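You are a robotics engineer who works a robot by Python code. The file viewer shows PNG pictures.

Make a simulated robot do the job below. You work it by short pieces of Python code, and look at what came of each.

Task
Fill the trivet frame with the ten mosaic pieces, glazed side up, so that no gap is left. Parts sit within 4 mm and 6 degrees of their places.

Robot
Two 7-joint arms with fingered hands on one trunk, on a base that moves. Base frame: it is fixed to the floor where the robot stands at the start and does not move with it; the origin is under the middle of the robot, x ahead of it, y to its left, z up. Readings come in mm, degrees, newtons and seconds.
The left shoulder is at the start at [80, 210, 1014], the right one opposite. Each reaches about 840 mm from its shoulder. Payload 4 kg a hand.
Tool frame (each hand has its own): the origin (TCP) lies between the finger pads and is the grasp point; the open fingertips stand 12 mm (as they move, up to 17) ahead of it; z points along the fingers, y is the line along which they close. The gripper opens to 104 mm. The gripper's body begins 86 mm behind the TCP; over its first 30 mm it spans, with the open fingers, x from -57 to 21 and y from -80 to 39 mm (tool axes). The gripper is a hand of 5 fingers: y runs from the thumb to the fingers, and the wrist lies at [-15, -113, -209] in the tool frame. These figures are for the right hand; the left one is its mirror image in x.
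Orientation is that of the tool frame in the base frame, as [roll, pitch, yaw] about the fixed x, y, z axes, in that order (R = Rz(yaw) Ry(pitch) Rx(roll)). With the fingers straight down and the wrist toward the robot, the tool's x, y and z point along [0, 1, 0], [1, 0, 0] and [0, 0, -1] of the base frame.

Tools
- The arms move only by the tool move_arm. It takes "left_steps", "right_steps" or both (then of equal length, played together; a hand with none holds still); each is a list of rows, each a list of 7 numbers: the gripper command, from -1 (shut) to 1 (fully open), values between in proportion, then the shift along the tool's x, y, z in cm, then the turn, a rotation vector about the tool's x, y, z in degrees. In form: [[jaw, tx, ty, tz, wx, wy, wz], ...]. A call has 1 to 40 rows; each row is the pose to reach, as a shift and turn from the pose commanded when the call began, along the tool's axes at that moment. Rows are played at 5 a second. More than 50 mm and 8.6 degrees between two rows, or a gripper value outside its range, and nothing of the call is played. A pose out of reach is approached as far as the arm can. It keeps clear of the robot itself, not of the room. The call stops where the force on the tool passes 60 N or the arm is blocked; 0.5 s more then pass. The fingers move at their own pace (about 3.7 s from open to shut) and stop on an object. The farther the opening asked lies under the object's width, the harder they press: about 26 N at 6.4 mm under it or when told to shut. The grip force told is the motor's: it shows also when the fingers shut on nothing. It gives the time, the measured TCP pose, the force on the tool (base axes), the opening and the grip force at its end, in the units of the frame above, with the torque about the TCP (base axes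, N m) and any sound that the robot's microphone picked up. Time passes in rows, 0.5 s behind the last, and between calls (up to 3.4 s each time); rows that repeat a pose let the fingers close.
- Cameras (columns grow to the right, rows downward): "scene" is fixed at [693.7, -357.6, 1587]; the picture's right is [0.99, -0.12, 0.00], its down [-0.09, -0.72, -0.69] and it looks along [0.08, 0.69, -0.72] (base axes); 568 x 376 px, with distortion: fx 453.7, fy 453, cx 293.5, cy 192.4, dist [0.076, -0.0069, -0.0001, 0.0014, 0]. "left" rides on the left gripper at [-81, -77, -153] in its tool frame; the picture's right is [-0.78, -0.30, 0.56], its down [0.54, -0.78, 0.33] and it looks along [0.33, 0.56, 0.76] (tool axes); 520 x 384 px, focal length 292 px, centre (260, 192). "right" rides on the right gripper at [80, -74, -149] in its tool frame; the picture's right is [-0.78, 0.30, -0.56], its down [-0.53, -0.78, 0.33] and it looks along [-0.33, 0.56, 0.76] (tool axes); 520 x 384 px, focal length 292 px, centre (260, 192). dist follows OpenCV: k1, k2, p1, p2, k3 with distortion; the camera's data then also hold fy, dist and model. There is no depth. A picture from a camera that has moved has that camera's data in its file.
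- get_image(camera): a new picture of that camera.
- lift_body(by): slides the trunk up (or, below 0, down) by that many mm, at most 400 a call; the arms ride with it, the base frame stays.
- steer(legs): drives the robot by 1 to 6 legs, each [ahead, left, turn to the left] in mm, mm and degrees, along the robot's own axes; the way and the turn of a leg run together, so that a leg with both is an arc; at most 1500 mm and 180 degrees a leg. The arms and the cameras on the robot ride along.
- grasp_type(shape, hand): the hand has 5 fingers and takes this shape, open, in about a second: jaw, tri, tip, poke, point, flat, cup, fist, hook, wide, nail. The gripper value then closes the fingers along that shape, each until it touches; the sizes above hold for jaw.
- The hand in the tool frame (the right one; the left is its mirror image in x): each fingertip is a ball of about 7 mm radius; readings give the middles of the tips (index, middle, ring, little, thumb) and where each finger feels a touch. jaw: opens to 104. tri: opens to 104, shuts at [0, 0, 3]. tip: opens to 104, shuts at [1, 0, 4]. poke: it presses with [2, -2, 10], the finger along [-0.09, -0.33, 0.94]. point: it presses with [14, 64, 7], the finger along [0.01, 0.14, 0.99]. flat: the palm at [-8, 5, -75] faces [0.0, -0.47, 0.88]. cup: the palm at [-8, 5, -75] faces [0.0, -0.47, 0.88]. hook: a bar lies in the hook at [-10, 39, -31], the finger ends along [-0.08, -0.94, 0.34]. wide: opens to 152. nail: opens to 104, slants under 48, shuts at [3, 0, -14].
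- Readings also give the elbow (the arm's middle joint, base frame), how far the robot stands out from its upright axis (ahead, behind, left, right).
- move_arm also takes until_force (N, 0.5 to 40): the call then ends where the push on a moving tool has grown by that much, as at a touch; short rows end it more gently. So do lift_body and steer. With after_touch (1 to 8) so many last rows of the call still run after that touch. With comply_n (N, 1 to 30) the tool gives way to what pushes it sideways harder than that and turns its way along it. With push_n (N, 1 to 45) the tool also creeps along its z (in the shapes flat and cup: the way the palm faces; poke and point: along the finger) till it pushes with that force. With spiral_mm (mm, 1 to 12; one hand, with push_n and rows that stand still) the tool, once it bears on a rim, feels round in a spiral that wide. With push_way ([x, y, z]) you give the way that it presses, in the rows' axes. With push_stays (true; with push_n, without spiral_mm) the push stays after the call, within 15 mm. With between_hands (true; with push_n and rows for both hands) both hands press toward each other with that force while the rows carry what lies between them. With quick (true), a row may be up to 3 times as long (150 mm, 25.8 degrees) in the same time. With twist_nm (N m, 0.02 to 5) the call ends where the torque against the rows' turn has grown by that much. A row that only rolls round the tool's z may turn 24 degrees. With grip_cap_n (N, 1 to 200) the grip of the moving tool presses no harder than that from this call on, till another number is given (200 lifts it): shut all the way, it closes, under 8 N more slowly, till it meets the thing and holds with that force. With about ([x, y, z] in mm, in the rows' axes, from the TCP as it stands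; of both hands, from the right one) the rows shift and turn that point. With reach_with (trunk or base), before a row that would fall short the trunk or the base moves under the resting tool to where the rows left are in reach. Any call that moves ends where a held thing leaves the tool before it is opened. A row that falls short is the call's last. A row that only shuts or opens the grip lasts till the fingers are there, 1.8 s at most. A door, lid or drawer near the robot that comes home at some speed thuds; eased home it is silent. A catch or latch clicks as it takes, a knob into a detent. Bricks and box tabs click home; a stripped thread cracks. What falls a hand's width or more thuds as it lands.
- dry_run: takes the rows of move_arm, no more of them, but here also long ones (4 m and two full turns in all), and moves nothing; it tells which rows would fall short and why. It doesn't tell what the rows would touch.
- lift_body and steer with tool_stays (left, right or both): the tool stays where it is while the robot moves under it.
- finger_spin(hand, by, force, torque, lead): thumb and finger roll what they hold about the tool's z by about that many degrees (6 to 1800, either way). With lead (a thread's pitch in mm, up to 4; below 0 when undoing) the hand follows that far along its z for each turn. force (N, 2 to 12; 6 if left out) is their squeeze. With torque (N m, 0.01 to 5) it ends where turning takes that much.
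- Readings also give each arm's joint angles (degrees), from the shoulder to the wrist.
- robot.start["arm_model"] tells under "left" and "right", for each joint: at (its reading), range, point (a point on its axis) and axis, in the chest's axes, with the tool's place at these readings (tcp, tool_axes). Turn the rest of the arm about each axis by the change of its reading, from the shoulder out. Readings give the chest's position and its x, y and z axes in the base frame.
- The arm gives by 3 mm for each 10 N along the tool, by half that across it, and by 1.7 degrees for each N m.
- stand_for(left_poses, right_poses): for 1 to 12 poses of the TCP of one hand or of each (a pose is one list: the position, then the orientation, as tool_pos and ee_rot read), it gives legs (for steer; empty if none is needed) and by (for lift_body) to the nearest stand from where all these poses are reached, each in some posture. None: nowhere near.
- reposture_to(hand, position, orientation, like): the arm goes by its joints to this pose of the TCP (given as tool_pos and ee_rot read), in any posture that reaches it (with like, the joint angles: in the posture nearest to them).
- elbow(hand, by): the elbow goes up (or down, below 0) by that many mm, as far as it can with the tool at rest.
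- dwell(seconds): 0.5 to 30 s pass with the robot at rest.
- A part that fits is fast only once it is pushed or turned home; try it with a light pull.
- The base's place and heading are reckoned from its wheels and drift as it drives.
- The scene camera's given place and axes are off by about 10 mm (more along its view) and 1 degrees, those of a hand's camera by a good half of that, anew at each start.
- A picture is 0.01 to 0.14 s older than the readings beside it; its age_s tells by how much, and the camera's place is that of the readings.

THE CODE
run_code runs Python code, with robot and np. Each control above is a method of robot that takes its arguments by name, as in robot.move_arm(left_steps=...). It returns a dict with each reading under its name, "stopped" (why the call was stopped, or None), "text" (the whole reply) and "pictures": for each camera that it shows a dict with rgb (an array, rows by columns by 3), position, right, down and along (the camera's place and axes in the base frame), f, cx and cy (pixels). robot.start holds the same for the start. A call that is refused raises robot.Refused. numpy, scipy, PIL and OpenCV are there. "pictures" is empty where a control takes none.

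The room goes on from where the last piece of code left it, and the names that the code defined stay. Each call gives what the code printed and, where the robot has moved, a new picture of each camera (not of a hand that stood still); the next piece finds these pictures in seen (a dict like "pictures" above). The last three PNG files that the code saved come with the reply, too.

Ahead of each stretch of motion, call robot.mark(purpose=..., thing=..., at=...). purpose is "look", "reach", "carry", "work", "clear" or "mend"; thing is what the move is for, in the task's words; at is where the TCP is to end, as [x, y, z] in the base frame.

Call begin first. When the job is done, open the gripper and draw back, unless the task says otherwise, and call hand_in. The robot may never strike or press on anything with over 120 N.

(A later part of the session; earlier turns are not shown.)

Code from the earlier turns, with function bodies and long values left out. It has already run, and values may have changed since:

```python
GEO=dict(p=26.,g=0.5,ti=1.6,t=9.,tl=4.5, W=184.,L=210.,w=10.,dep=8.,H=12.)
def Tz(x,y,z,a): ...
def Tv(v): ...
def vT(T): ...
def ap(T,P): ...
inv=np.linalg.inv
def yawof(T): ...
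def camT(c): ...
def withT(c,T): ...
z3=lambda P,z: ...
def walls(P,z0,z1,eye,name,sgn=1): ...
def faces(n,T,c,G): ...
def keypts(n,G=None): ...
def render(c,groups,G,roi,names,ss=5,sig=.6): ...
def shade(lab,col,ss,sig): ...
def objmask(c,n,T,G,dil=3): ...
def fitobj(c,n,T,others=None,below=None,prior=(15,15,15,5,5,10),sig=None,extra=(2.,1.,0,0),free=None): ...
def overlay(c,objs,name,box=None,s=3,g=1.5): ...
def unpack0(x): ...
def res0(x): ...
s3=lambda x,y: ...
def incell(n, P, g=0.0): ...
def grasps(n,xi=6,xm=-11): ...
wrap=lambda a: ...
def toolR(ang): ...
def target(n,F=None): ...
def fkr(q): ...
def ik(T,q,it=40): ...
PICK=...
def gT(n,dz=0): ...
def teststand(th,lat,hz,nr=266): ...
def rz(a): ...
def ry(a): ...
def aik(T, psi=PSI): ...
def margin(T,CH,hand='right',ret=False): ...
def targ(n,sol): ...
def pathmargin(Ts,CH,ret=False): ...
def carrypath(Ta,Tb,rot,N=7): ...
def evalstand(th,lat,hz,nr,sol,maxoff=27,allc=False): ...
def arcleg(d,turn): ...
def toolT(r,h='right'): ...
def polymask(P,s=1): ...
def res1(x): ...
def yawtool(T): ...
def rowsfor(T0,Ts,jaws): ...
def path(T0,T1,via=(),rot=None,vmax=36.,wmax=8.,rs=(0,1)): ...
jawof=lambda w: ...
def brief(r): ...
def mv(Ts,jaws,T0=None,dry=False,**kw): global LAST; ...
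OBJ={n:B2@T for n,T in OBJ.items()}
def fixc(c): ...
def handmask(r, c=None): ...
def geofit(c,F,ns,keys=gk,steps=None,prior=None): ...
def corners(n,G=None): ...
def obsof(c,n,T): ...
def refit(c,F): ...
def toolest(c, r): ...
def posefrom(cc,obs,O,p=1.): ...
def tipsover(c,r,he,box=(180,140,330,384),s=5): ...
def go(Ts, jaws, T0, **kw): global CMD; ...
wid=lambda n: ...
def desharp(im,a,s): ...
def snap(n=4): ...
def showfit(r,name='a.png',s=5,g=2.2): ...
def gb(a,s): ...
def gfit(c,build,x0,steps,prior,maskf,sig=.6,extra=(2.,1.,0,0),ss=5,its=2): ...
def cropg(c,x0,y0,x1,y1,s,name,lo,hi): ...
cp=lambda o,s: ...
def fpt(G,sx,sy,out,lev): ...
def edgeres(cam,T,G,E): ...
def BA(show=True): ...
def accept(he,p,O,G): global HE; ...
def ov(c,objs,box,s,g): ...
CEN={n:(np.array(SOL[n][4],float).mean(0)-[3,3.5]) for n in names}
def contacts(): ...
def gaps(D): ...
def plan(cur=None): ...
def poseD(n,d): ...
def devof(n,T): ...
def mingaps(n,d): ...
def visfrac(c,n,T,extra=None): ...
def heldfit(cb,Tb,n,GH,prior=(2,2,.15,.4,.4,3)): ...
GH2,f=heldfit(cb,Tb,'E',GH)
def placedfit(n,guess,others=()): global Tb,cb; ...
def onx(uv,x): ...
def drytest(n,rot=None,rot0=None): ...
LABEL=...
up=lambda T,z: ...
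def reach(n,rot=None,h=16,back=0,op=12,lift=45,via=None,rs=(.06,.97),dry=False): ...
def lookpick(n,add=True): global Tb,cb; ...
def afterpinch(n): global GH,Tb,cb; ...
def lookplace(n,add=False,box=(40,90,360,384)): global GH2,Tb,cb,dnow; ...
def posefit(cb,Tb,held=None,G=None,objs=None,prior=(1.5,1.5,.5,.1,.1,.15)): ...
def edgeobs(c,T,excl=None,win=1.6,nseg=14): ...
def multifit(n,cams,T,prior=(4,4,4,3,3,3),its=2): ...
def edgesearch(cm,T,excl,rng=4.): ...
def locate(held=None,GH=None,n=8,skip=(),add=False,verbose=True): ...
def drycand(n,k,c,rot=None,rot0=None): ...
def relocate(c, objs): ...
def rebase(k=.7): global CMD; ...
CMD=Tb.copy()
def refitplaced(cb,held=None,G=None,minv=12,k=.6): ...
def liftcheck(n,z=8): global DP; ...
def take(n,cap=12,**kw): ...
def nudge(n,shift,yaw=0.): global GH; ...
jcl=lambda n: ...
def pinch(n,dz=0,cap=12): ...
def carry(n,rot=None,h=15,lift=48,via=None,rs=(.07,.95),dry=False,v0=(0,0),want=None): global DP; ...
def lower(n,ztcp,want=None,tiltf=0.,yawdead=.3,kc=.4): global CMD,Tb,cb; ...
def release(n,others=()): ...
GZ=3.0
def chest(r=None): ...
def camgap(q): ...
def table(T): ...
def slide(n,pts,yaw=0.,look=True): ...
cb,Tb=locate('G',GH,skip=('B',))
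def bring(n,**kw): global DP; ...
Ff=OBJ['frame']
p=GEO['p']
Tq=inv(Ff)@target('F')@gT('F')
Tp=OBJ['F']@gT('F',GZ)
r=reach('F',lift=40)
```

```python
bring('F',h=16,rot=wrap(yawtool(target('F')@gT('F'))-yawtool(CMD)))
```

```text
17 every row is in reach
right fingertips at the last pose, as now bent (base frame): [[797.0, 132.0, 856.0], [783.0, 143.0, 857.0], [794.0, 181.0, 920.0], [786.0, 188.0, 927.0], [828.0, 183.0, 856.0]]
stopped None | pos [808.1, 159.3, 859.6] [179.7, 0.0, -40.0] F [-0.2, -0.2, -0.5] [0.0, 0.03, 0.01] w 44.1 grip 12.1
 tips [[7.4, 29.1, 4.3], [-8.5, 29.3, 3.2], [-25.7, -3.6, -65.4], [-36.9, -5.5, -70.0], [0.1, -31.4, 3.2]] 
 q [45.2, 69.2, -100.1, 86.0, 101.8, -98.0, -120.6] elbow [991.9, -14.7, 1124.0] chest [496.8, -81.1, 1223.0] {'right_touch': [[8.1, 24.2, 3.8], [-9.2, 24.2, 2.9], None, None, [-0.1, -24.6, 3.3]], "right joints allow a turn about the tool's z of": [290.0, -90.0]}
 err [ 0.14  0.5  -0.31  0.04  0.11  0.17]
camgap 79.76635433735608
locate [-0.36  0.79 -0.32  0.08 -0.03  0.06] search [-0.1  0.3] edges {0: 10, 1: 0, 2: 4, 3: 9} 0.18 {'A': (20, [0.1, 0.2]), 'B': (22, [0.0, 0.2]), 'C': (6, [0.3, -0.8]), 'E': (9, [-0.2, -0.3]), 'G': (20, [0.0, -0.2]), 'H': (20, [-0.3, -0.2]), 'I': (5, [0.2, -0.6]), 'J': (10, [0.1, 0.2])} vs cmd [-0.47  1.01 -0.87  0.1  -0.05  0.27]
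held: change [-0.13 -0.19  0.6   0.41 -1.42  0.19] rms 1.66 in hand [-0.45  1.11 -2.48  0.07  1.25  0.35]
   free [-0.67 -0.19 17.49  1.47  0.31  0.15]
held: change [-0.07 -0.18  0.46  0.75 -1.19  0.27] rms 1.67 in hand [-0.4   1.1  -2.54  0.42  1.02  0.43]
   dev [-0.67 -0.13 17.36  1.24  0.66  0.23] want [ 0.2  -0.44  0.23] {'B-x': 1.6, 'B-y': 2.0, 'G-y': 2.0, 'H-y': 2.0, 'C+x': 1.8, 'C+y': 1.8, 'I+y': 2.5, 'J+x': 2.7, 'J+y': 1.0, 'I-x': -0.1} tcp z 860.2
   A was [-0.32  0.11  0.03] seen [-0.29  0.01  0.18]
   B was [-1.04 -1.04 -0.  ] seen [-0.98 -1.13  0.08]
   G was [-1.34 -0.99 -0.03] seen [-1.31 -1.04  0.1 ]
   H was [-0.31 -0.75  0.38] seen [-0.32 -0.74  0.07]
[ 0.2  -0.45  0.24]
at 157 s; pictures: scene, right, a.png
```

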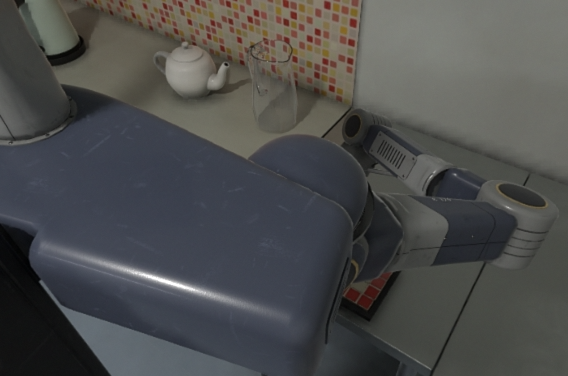

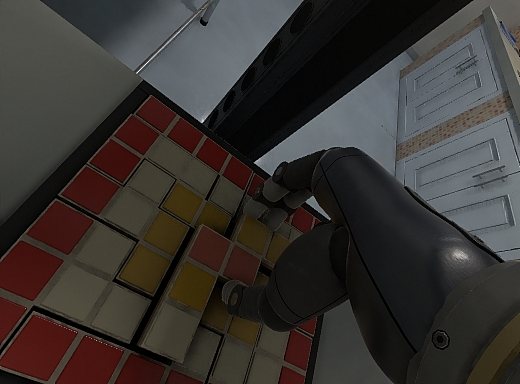

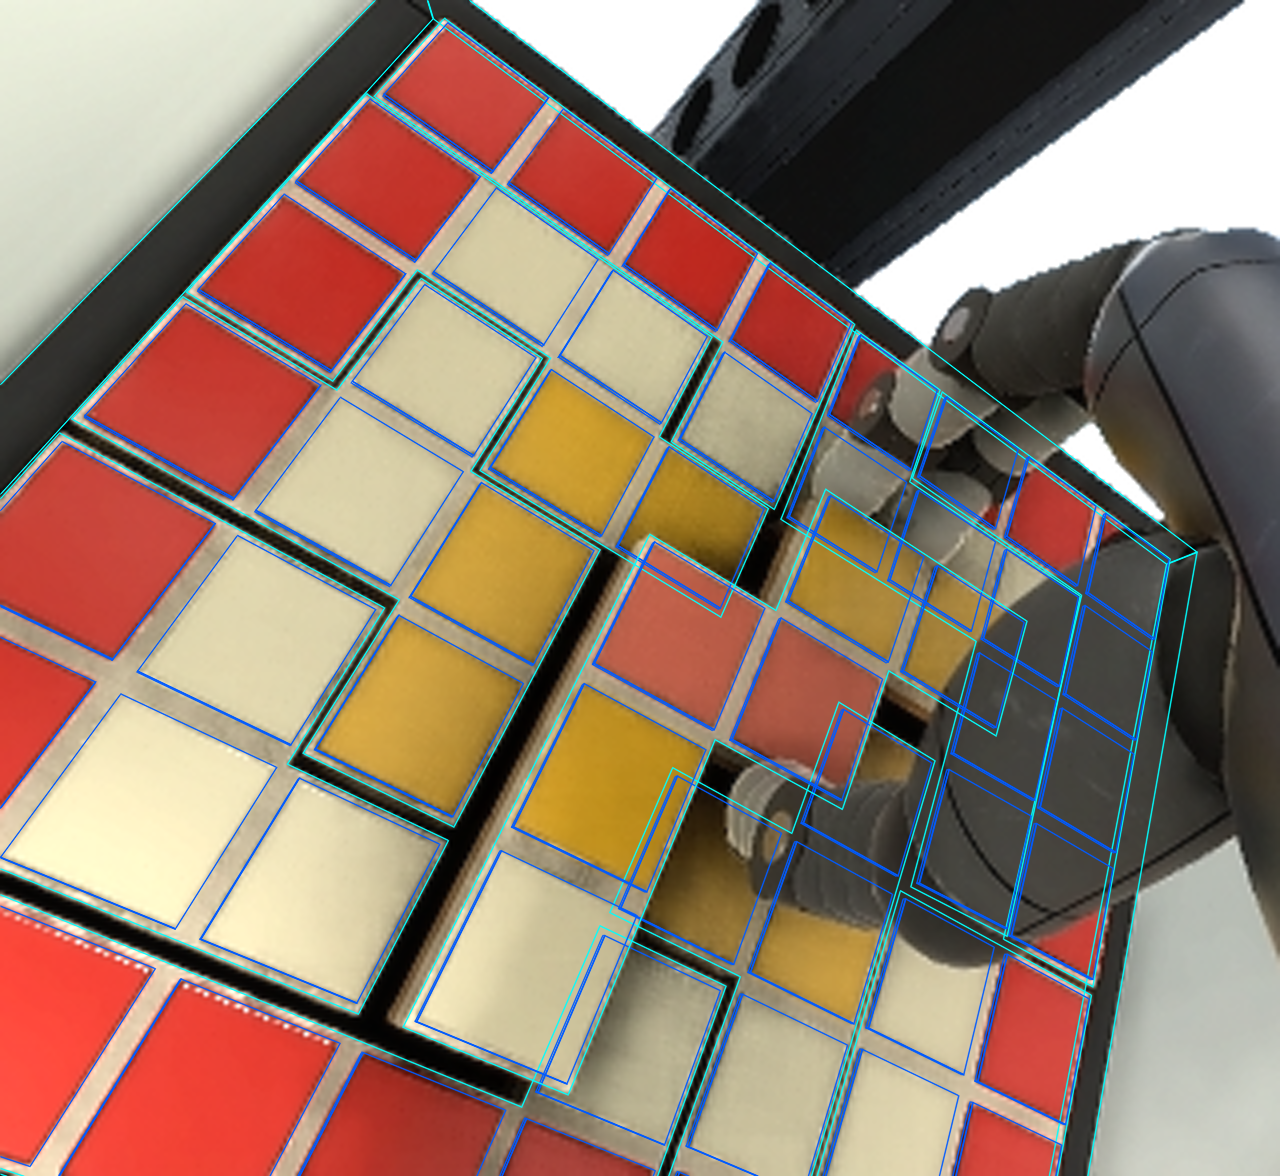

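```python
GH=GH2; lower('F',852.1,want=[0.25,-0.45,0.2],tiltf=.8,kc=.2)
```

```text
stopped stopped in row 6 (right hand): the force on the tool changed by as much as was asked; the commanded pose now lies on the row's line, as far along as the tool got | pos [809.0, 160.4, 852.8] [-179.8, -0.8, -39.9] F [1.0, 0.6, -0.2] [0.02, 0.0, -0.04] w 43.5 grip 12.6
 tips [[9.2, 29.2, 4.1], [-8.4, 29.0, 3.9], [-25.7, -3.6, -65.4], [-36.9, -5.5, -70.0], [0.1, -31.4, 3.2]] 
 q [44.4, 68.8, -100.7, 85.3, 100.6, -97.8, -120.3] elbow [988.8, -16.2, 1118.2] chest [496.9, -81.1, 1223.0] {'right_touch': [[9.1, 23.1, 3.9], [-9.5, 24.1, 4.9], None, None, [-0.5, -24.7, 3.2]], "right joints allow a turn about the tool's z of": [290.0, -90.0], 'stopped in row 6 (right hand)': "the force on the tool changed by as much as was asked; the commanded pose now lies on the row's line, as far along as the tool got"}
 err [ 0.31 -1.02 -0.69 -0.08 -0.03 -0.2 ]
locate [ 0.24  0.85 -0.1   0.04  0.16 -0.06] search [-0.7  0.1] edges {0: 10, 1: 0, 2: 4, 3: 5} 0.06 {'A': (20, [0.0, 0.1]), 'B': (22, [-0.1, 0.1]), 'C': (6, [-0.0, -0.6]), 'E': (9, [-0.2, -0.3]), 'G': (20, [0.4, -0.0]), 'H': (20, [-0.1, -0.1]), 'I': (3, [-0.1, -0.8]), 'J': (10, [-0.1, 0.3])} vs cmd [-0.25  0.56 -2.01  0.04  0.08 -0.07]
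held: change [-0.2  -0.12  0.12 -0.31  0.16  0.05] rms 1.66 in hand [-0.61  1.2  -2.55  0.11  0.86  0.48]
   free [ 0.66 -0.67 11.06 -0.04 -0.11  0.61]
held: change [-0.18 -0.12  0.08 -0.27  0.27  0.07] rms 1.66 in hand [-0.6   1.19 -2.6   0.14  0.75  0.5 ]
   dev [ 0.66 -0.66 11.02 -0.14 -0.08  0.63] want [ 0.2  -0.45  0.24] {'B-x': 3.0, 'B-y': 1.2, 'G-y': 1.4, 'H-y': 1.7, 'C+x': 0.4, 'C+y': 2.0, 'I+y': 3.3, 'J+x': 1.2, 'J+y': 1.1, 'I-x': 1.2} tcp z 853.4
at 159 s; pictures: scene, right, a.png
```

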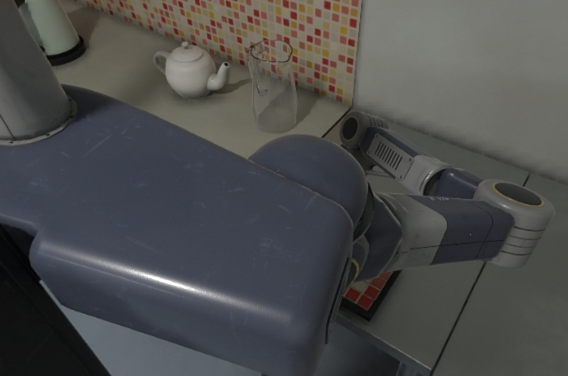

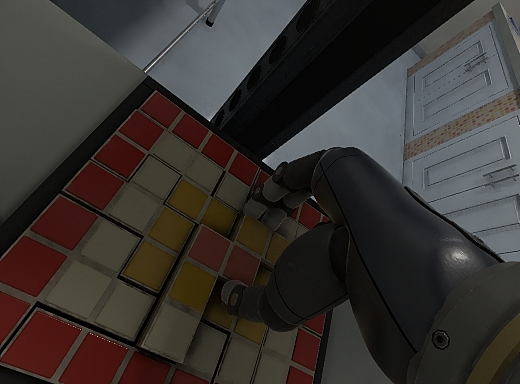

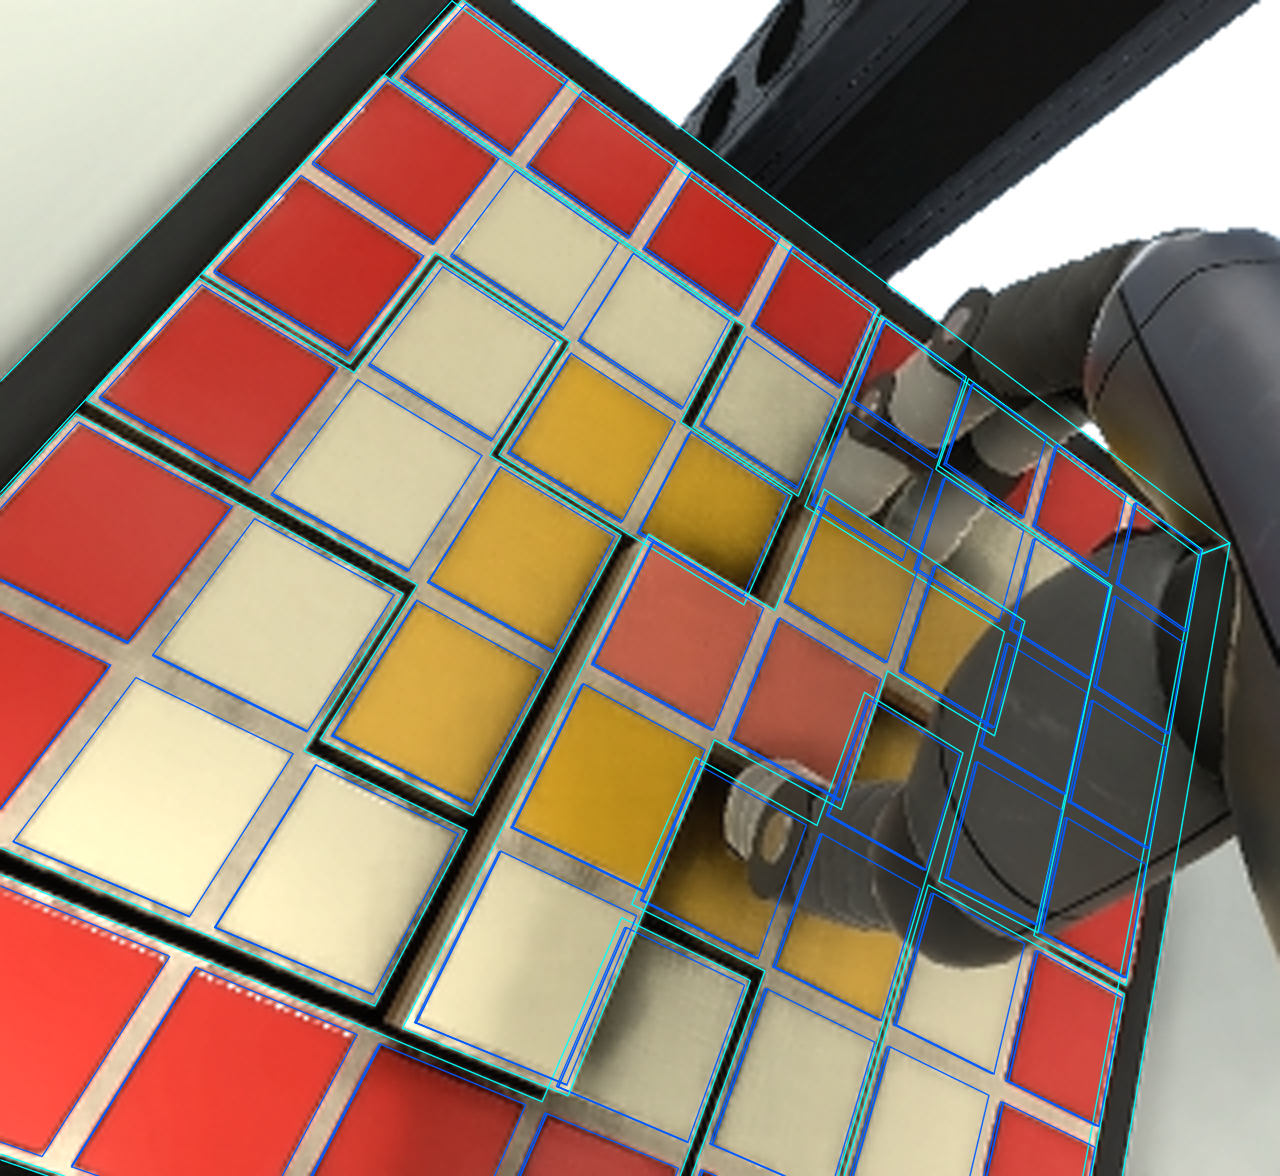

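```python
GH=GH2
lookplace('F'); refitplaced(cb,'F',GH2,minv=6,k=0.)
from PIL import Image
ims=[robot.get_image(camera='right')['pictures']['right']['rgb'].astype(float) for _ in range(12)]
im=np.mean(ims,0); c=im[195:375,115:295]; c=(np.clip(c/110,0,1)**.65*255).astype('uint8')
Image.fromarray(c).resize((1260,1260),Image.BICUBIC).save('b.png')
```

```text
locate [ 0.28  0.87 -0.11  0.05  0.12 -0.05] search [-0.7  0.1] edges {0: 10, 1: 0, 2: 4, 3: 5} 0.06 {'A': (20, [0.0, 0.2]), 'B': (22, [-0.1, 0.1]), 'C': (6, [0.0, -0.6]), 'E': (9, [-0.1, -0.2]), 'G': (20, [0.2, -0.3]), 'H': (20, [-0.1, -0.1]), 'I': (3, [-0.2, -0.6]), 'J': (10, [-0.0, 0.5])} vs cmd [-0.24  0.58 -0.02  0.05  0.04 -0.06]
held: change [-0.07 -0.03  0.11 -0.38 -0.23 -0.09] rms 1.68 in hand [-0.64  1.22 -2.56 -0.24  0.98  0.41]
   free [ 0.67 -0.76 11.14  0.12 -0.48  0.53]
held: change [-0.01  0.01 -0.01  0.02 -0.12  0.01] rms 1.68 in hand [-0.62  1.19 -2.57  0.16  0.88  0.51]
   dev [ 0.64 -0.71 11.03  0.02 -0.08  0.63] want [ 0.2  -0.45  0.24] {'B-x': 3.0, 'B-y': 1.1, 'G-y': 1.4, 'H-y': 1.7, 'C+x': 0.4, 'C+y': 2.1, 'I+y': 3.4, 'J+x': 1.2, 'J+y': 1.2, 'I-x': 1.2} tcp z 853.4
   E was [-0.28  0.21 -0.04] seen [-0.19  0.3   0.37]
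   A was [-0.31  0.05  0.12] seen [-0.32  0.02  0.24]
   B was [-1.   -1.09  0.05] seen [-1.01 -1.09  0.05]
   G was [-1.32 -1.02  0.05] seen [-1.3  -1.02  0.07]
   H was [-0.31 -0.74  0.2 ] seen [-0.33 -0.59  0.01]
   C was [ 0.05  0.5  -0.24] seen [ 0.02  0.56 -0.42]
   J was [ 0.9  -0.12 -0.02] seen [ 0.83 -0.28 -0.06]
at 159 s; pictures: a.png, b.png
```

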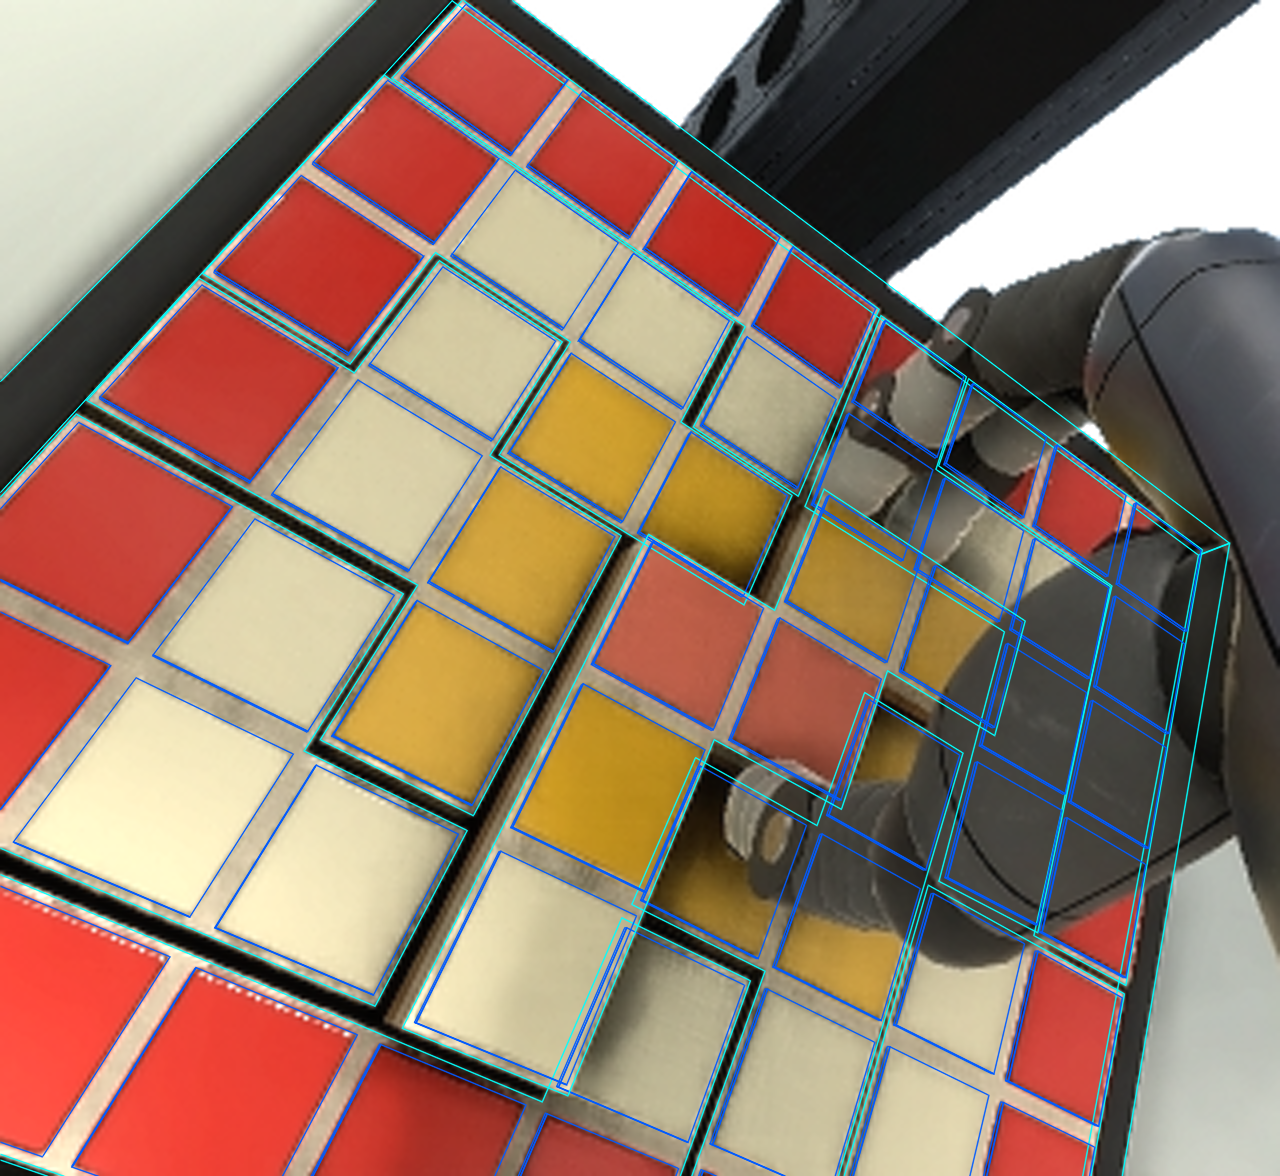

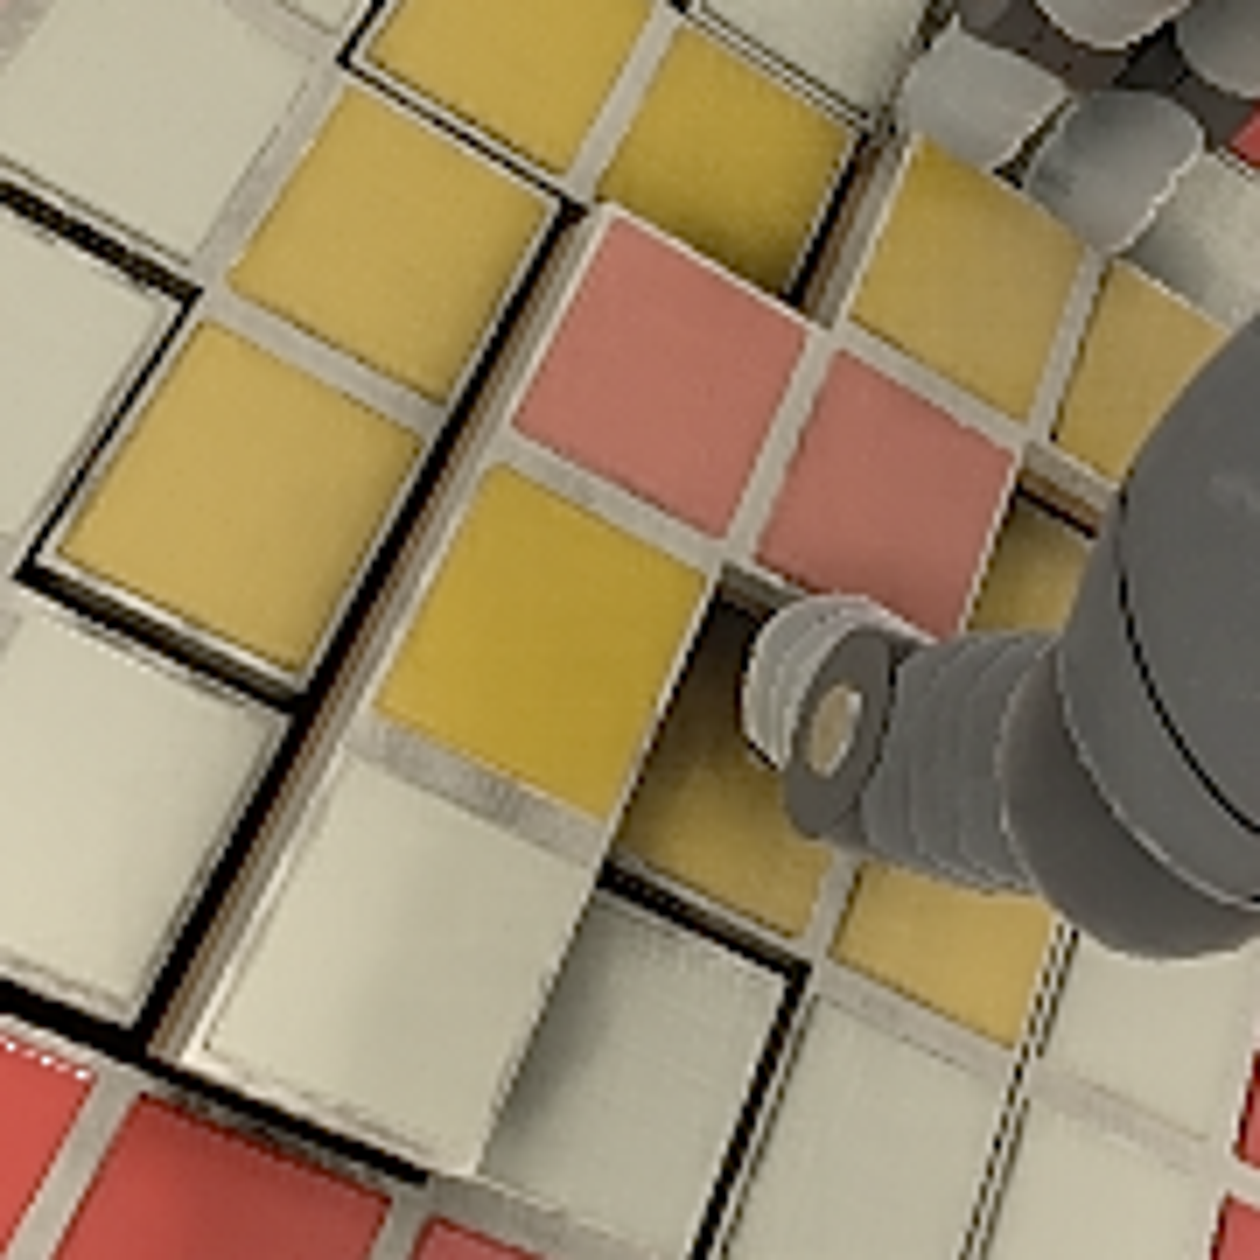

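```python
r=slide('F',[(-0.3,0.1,-0.3),(-0.35,0.15,-0.9),(-0.35,0.15,-1.5)],yaw=-0.3)
```

```text
stopped stopped in row 3 (right hand): the force on the tool changed by as much as was asked; the commanded pose now lies on the row's line, as far along as the tool got | pos [808.3, 160.0, 853.0] [-179.9, -1.2, -40.0] F [0.0, -0.2, -0.6] [-0.03, -0.01, -0.02] w 43.5 grip 11.7
 tips [[9.2, 29.2, 4.1], [-8.4, 29.0, 3.9], [-25.7, -3.6, -65.4], [-36.9, -5.5, -70.0], [0.1, -31.4, 3.2]] 
 q [44.2, 68.7, -100.6, 85.2, 100.6, -97.8, -119.9] elbow [986.4, -13.2, 1115.4] chest [496.9, -81.1, 1223.0] {'right_touch': [[9.2, 23.4, 4.4], [-9.4, 23.6, 5.2], None, None, [0.4, -25.0, 3.1]], "right joints allow a turn about the tool's z of": [290.0, -90.0], 'stopped in row 3 (right hand)': "the force on the tool changed by as much as was asked; the commanded pose now lies on the row's line, as far along as the tool got"}
 err [ 0.14 -0.36 -1.09 -0.14  0.28 -0.08]
locate [-0.54  0.74 -0.98  0.06 -0.01  0.03] search [-0.7  0.3] edges {0: 10, 1: 0, 2: 4, 3: 5} 0.15 {'A': (20, [0.1, 0.2]), 'B': (22, [0.0, 0.0]), 'C': (6, [0.2, -0.8]), 'E': (9, [-0.1, -0.2]), 'G': (20, [-0.1, -0.1]), 'H': (20, [-0.2, -0.2]), 'I': (4, [-0.1, -0.7]), 'J': (10, [0.1, 0.3])} vs cmd [-1.11  0.95 -1.55 -0.07  0.21 -0.12]
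held: change [-0.01 -0.07  0.11  0.06 -0.25 -0.01] rms 1.73 in hand [-0.62  1.27 -2.43  0.21  1.    0.49]
   free [-0.01  0.35 11.15 -0.03  0.09  0.37]
held: change [-0.01 -0.06  0.07  0.19 -0.13  0.05] rms 1.73 in hand [-0.63  1.25 -2.45  0.33  0.88  0.54]
   dev [-0.02  0.35 11.11 -0.15  0.22  0.43] want [ 0.2  -0.45  0.24] {'B-x': 2.3, 'B-y': 2.4, 'G-y': 2.5, 'H-y': 2.6, 'C+x': 1.1, 'C+y': 1.2, 'I+y': 2.1, 'J+x': 1.9, 'J+y': 0.3, 'I-x': 0.6} tcp z 853.4
at 160 s; pictures: scene, a.png
```

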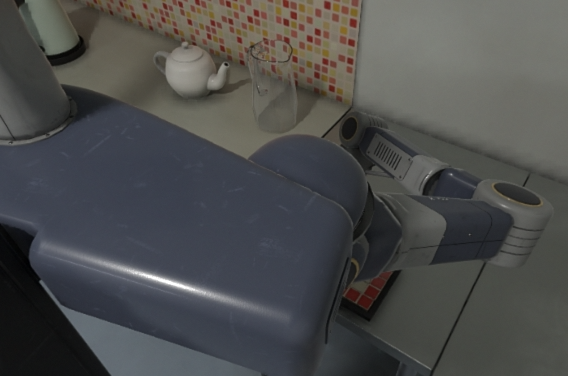

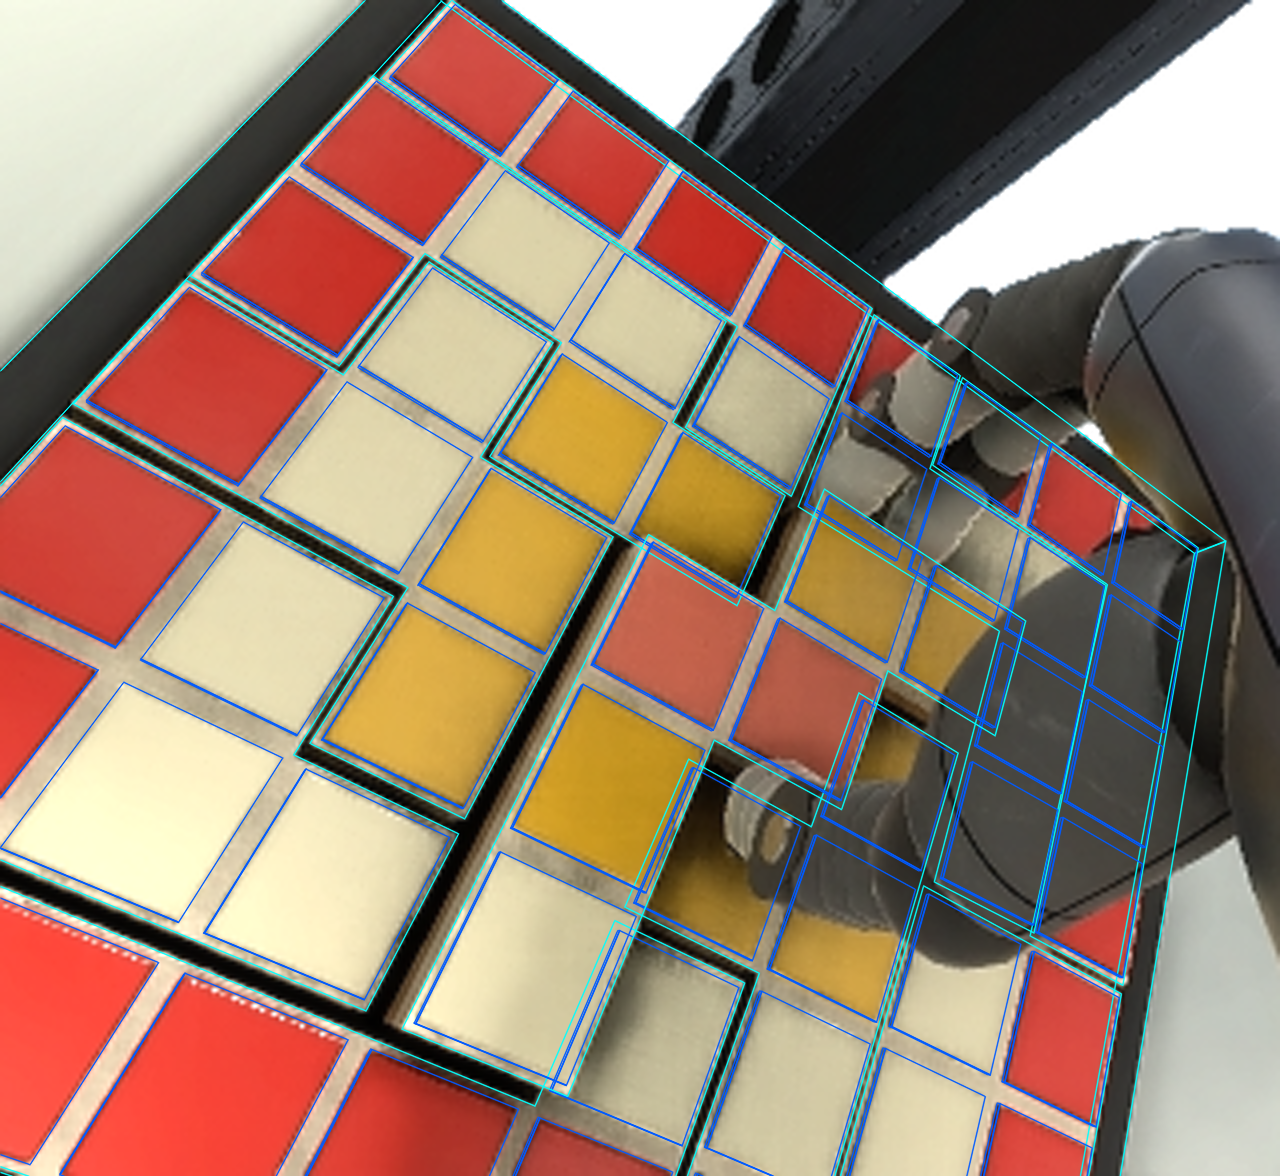

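```python
GH=GH2; CMD=Tb.copy()
def slide2(n,pts,yaw=0.,uf=8.):
    F=OBJ['frame']@Tz(*(CEN[n]*GEO['p']),0,0); Ts=[F@Tz(*q,yaw)@inv(F)@Tb for q in pts]
    r=go(Ts,jcl(n),Tb,until_force=uf); lookplace(n); return r
r=slide2('F',[(0.45,-0.8,0),(0.45,-0.8,-0.5),(0.45,-0.8,-1.1)],yaw=-0.15)
```

```text
stopped None | pos [808.3, 160.1, 853.0] [180.0, -1.2, -40.1] F [-1.6, -1.4, 0.5] [-0.04, 0.04, 0.01] w 43.5 grip 11.8
 tips [[8.1, 28.6, 3.4], [-8.4, 29.0, 3.9], [-25.7, -3.6, -65.4], [-36.9, -5.5, -70.0], [0.1, -31.4, 3.2]] 
 q [44.4, 68.6, -100.7, 85.0, 100.6, -97.9, -120.2] elbow [990.3, -14.6, 1116.3] chest [496.7, -81.3, 1223.1] {'right_touch': [[8.3, 25.4, 5.1], [-8.8, 24.1, 3.8], None, None, [-0.6, -25.5, 2.9]], "right joints allow a turn about the tool's z of": [290.0, -90.0]}
 err [ 0.21 -0.33 -0.66 -0.11  0.12 -0.07]
locate [ 0.31  0.64  0.14  0.03 -0.02 -0.03] search [-0.7  0.3] edges {0: 10, 1: 0, 2: 4, 3: 6} 0.2 {'A': (20, [0.0, 0.2]), 'B': (21, [-0.1, 0.0]), 'C': (6, [0.1, -0.7]), 'E': (9, [-0.2, -0.2]), 'G': (20, [0.2, -0.1]), 'H': (20, [-0.2, -0.1]), 'I': (4, [-0.1, -0.9]), 'J': (9, [0.1, 0.2])} vs cmd [ 0.77  0.18 -0.7  -0.09 -0.01 -0.1 ]
held: change [-0.05  0.03 -0.06 -0.1  -0.12 -0.16] rms 1.77 in hand [-0.63  1.25 -2.52  0.23  1.01  0.39]
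   free [ 0.23 -1.22 10.64 -0.01  0.21  0.22]
held: change [-0.09  0.04  0.   -0.36 -0.25 -0.19] rms 1.76 in hand [-0.67  1.24 -2.51 -0.03  1.14  0.35]
   dev [ 0.22 -1.27 10.7   0.12 -0.05  0.18] want [ 0.2  -0.45  0.24] {'B-x': 2.5, 'B-y': 0.9, 'G-y': 0.9, 'H-y': 0.8, 'C+x': 0.9, 'C+y': 2.9, 'I+y': 3.6, 'J+x': 1.8, 'J+y': 2.2, 'I-x': 0.8} tcp z 853.1
at 161 s; pictures: scene, a.png
```

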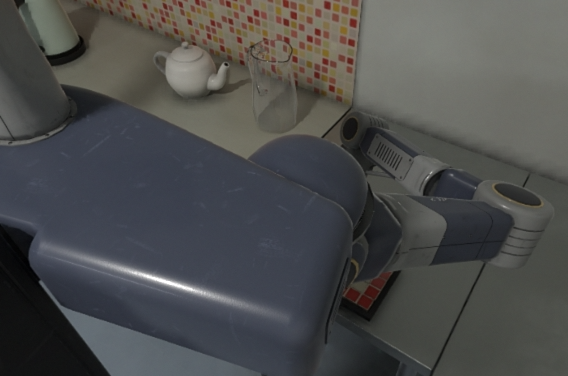

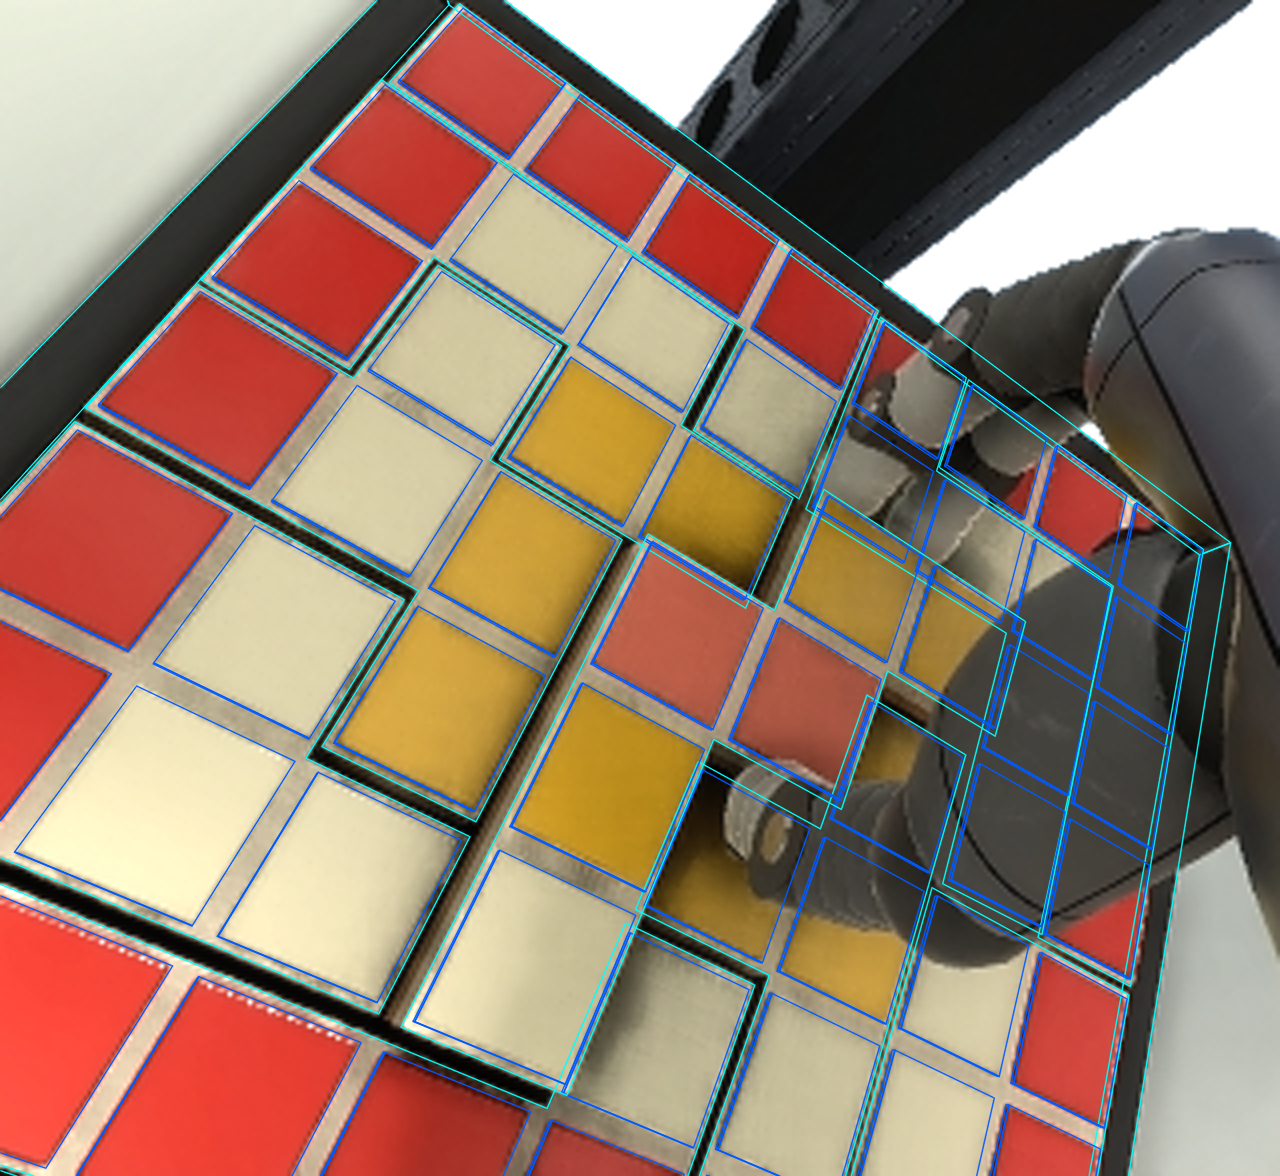

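```python
GH=GH2
r=slide2('F',[(0,0.1,-0.7),(0,0.2,-1.4)],yaw=0.,uf=10.)
```

```text
stopped None | pos [808.3, 160.0, 852.8] [180.0, -1.1, -40.1] F [0.0, -0.6, 6.6] [-0.17, 0.08, -0.02] w 43.4 grip 12.2
 tips [[8.7, 28.5, 4.2], [-8.4, 29.0, 3.9], [-25.7, -3.6, -65.4], [-36.9, -5.5, -70.0], [0.1, -31.4, 3.2]] 
 q [44.3, 68.6, -100.7, 84.8, 100.6, -98.0, -120.3] elbow [990.3, -14.6, 1116.3] chest [496.3, -81.5, 1223.2] {'right_touch': [[7.8, 27.5, 9.1], [-9.4, 24.9, 6.1], None, None, [1.0, -25.5, 3.8]], "right joints allow a turn about the tool's z of": [290.0, -90.0]}
 err [-0.27 -0.44 -1.15 -0.02  0.03  0.03]
locate [ 0.35  0.57  0.09 -0.06 -0.02 -0.01] search [-0.7  0.3] edges {0: 10, 1: 0, 2: 4, 3: 6} 0.2 {'A': (20, [0.1, 0.1]), 'B': (21, [-0.0, 0.0]), 'C': (6, [0.1, -0.8]), 'E': (9, [-0.1, -0.2]), 'G': (17, [-0.0, -0.2]), 'H': (19, [-0.1, -0.0]), 'I': (4, [0.9, -0.3]), 'J': (9, [0.1, 0.3])} vs cmd [ 1.07  0.18 -1.9  -0.24 -0.05 -0.08]
held: change [ 0.04 -0.12  0.19 -0.24  0.07 -0.09] rms 1.87 in hand [-0.6   1.37 -2.4  -0.26  1.07  0.25]
   free [ 0.33 -1.31 10.65  0.09 -0.14  0.07]
held: change [ 0.08 -0.1   0.03  0.11  0.19 -0.  ] rms 1.86 in hand [-0.58  1.34 -2.48  0.08  0.95  0.34]
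   dev [ 0.31 -1.27 10.49 -0.03  0.21  0.16] want [ 0.2  -0.45  0.24] {'B-x': 2.6, 'B-y': 0.9, 'G-y': 1.0, 'H-y': 0.8, 'C+x': 0.8, 'C+y': 2.9, 'I+y': 3.6, 'J+x': 1.7, 'J+y': 2.2, 'I-x': 0.9} tcp z 852.9
at 162 s; pictures: scene, a.png
```

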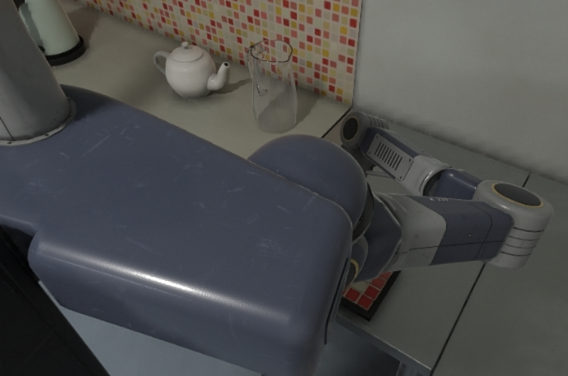

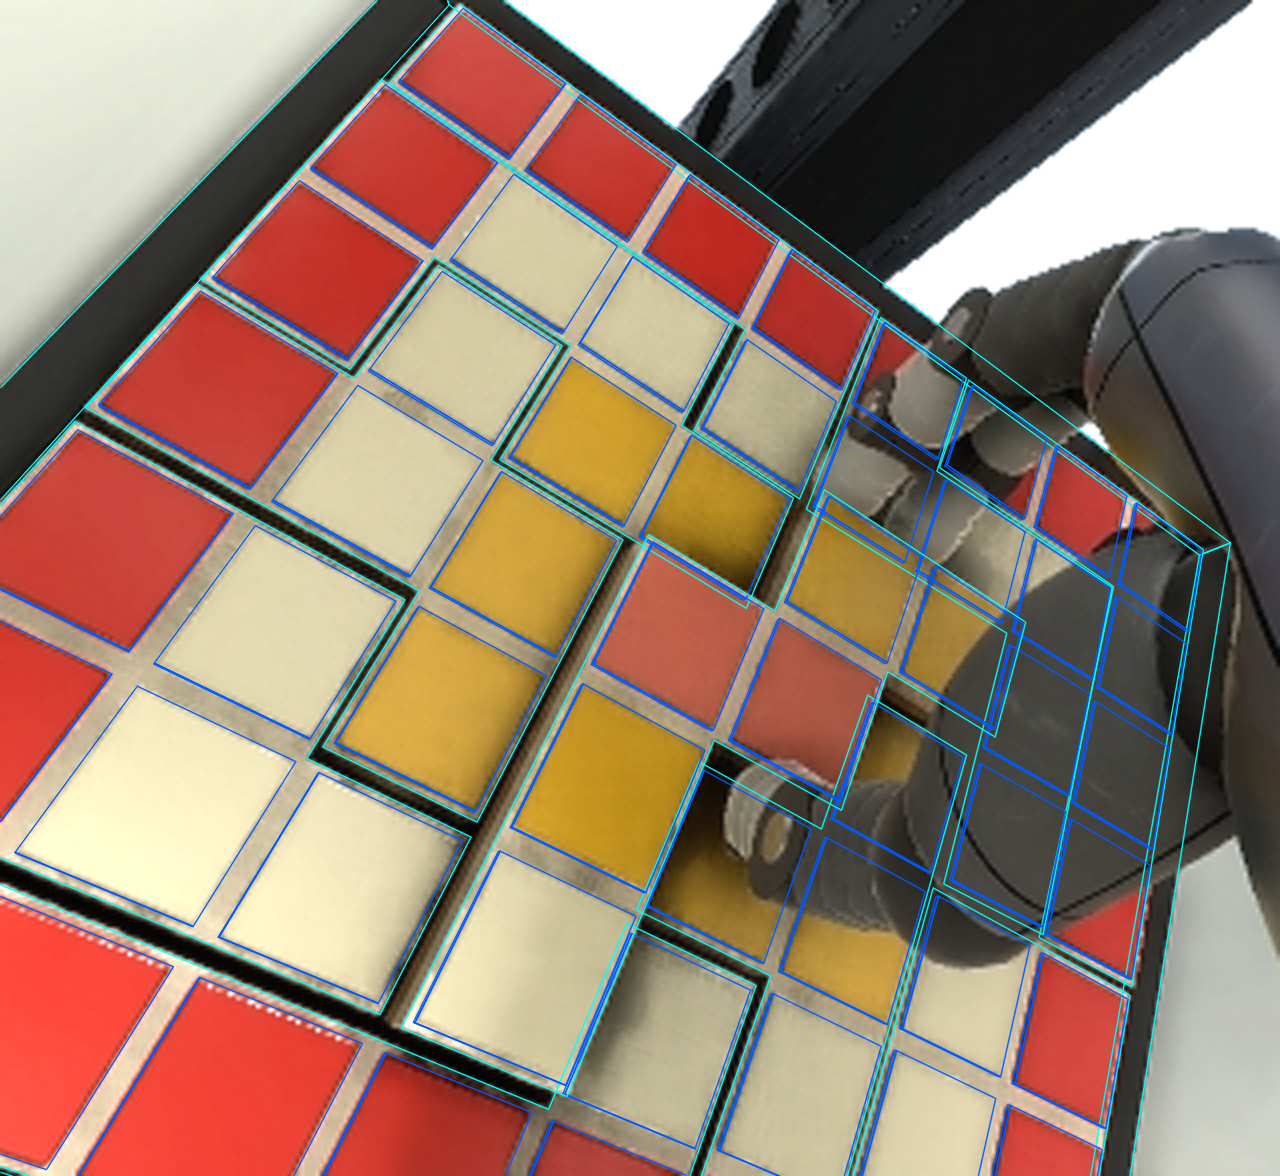

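```python
robot.mark(purpose='clear',thing=LABEL['F'],at=(Tb[:3,3]+[0,0,30]).round().tolist())
r=go([up(Tb,.4),up(Tb,.6),up(Tb,2.5)],jawof(wid('F')+7),Tb)
placedfit('F',poseD('F',dnow[[0,1,5]]),())
```

```text
stopped None | pos [809.1, 160.7, 852.9] [-179.9, -1.1, -40.1] F [0.7, 1.9, 2.8] [-0.03, 0.07, 0.01] w 57.9 grip 0.1
 tips [[8.7, 35.4, 4.9], [-9.6, 36.9, 3.8], [-25.0, -7.7, -55.4], [-36.2, -8.4, -61.9], [-0.6, -36.6, 3.2]] 
 q [44.3, 68.6, -100.5, 84.9, 100.5, -98.1, -120.3] elbow [990.5, -13.8, 1115.0] chest [496.9, -81.1, 1223.0] {'right_touch': [None, [-12.7, 37.2, 12.1], None, None, None], "right joints allow a turn about the tool's z of": [290.0, -90.0]}
 err [-0.45 -1.49  2.45  0.23  0.06  0.01]
locate [-0.58  0.87  0.07  0.03 -0.   -0.01] search [-0.9  0.1] edges {0: 10, 1: 0, 2: 4, 3: 5} 0.18 {'A': (20, [0.1, 0.2]), 'B': (22, [-0.0, 0.1]), 'C': (6, [0.4, -1.4]), 'E': (9, [-0.3, -0.3]), 'G': (16, [-0.2, -0.3]), 'H': (18, [-0.2, -0.1]), 'J': (12, [0.2, 0.3])} vs cmd [ 0.94 -0.82  0.33 -0.04  0.01 -0.08]
F free fit [ 1.2  -0.75  0.88 -0.08 -0.26  0.71] 1.69 | flat fit [ 0.92 -0.47  0.79] 1.84 {'B-x': 3.3, 'B-y': 1.3, 'G-y': 1.6, 'H-y': 2.0, 'C+x': 0.1, 'C+y': 1.8, 'I+y': 3.2, 'J+x': 0.8, 'J+y': 0.8, 'I-x': 1.5}
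at 164 s; pictures: scene, right, a.png
```

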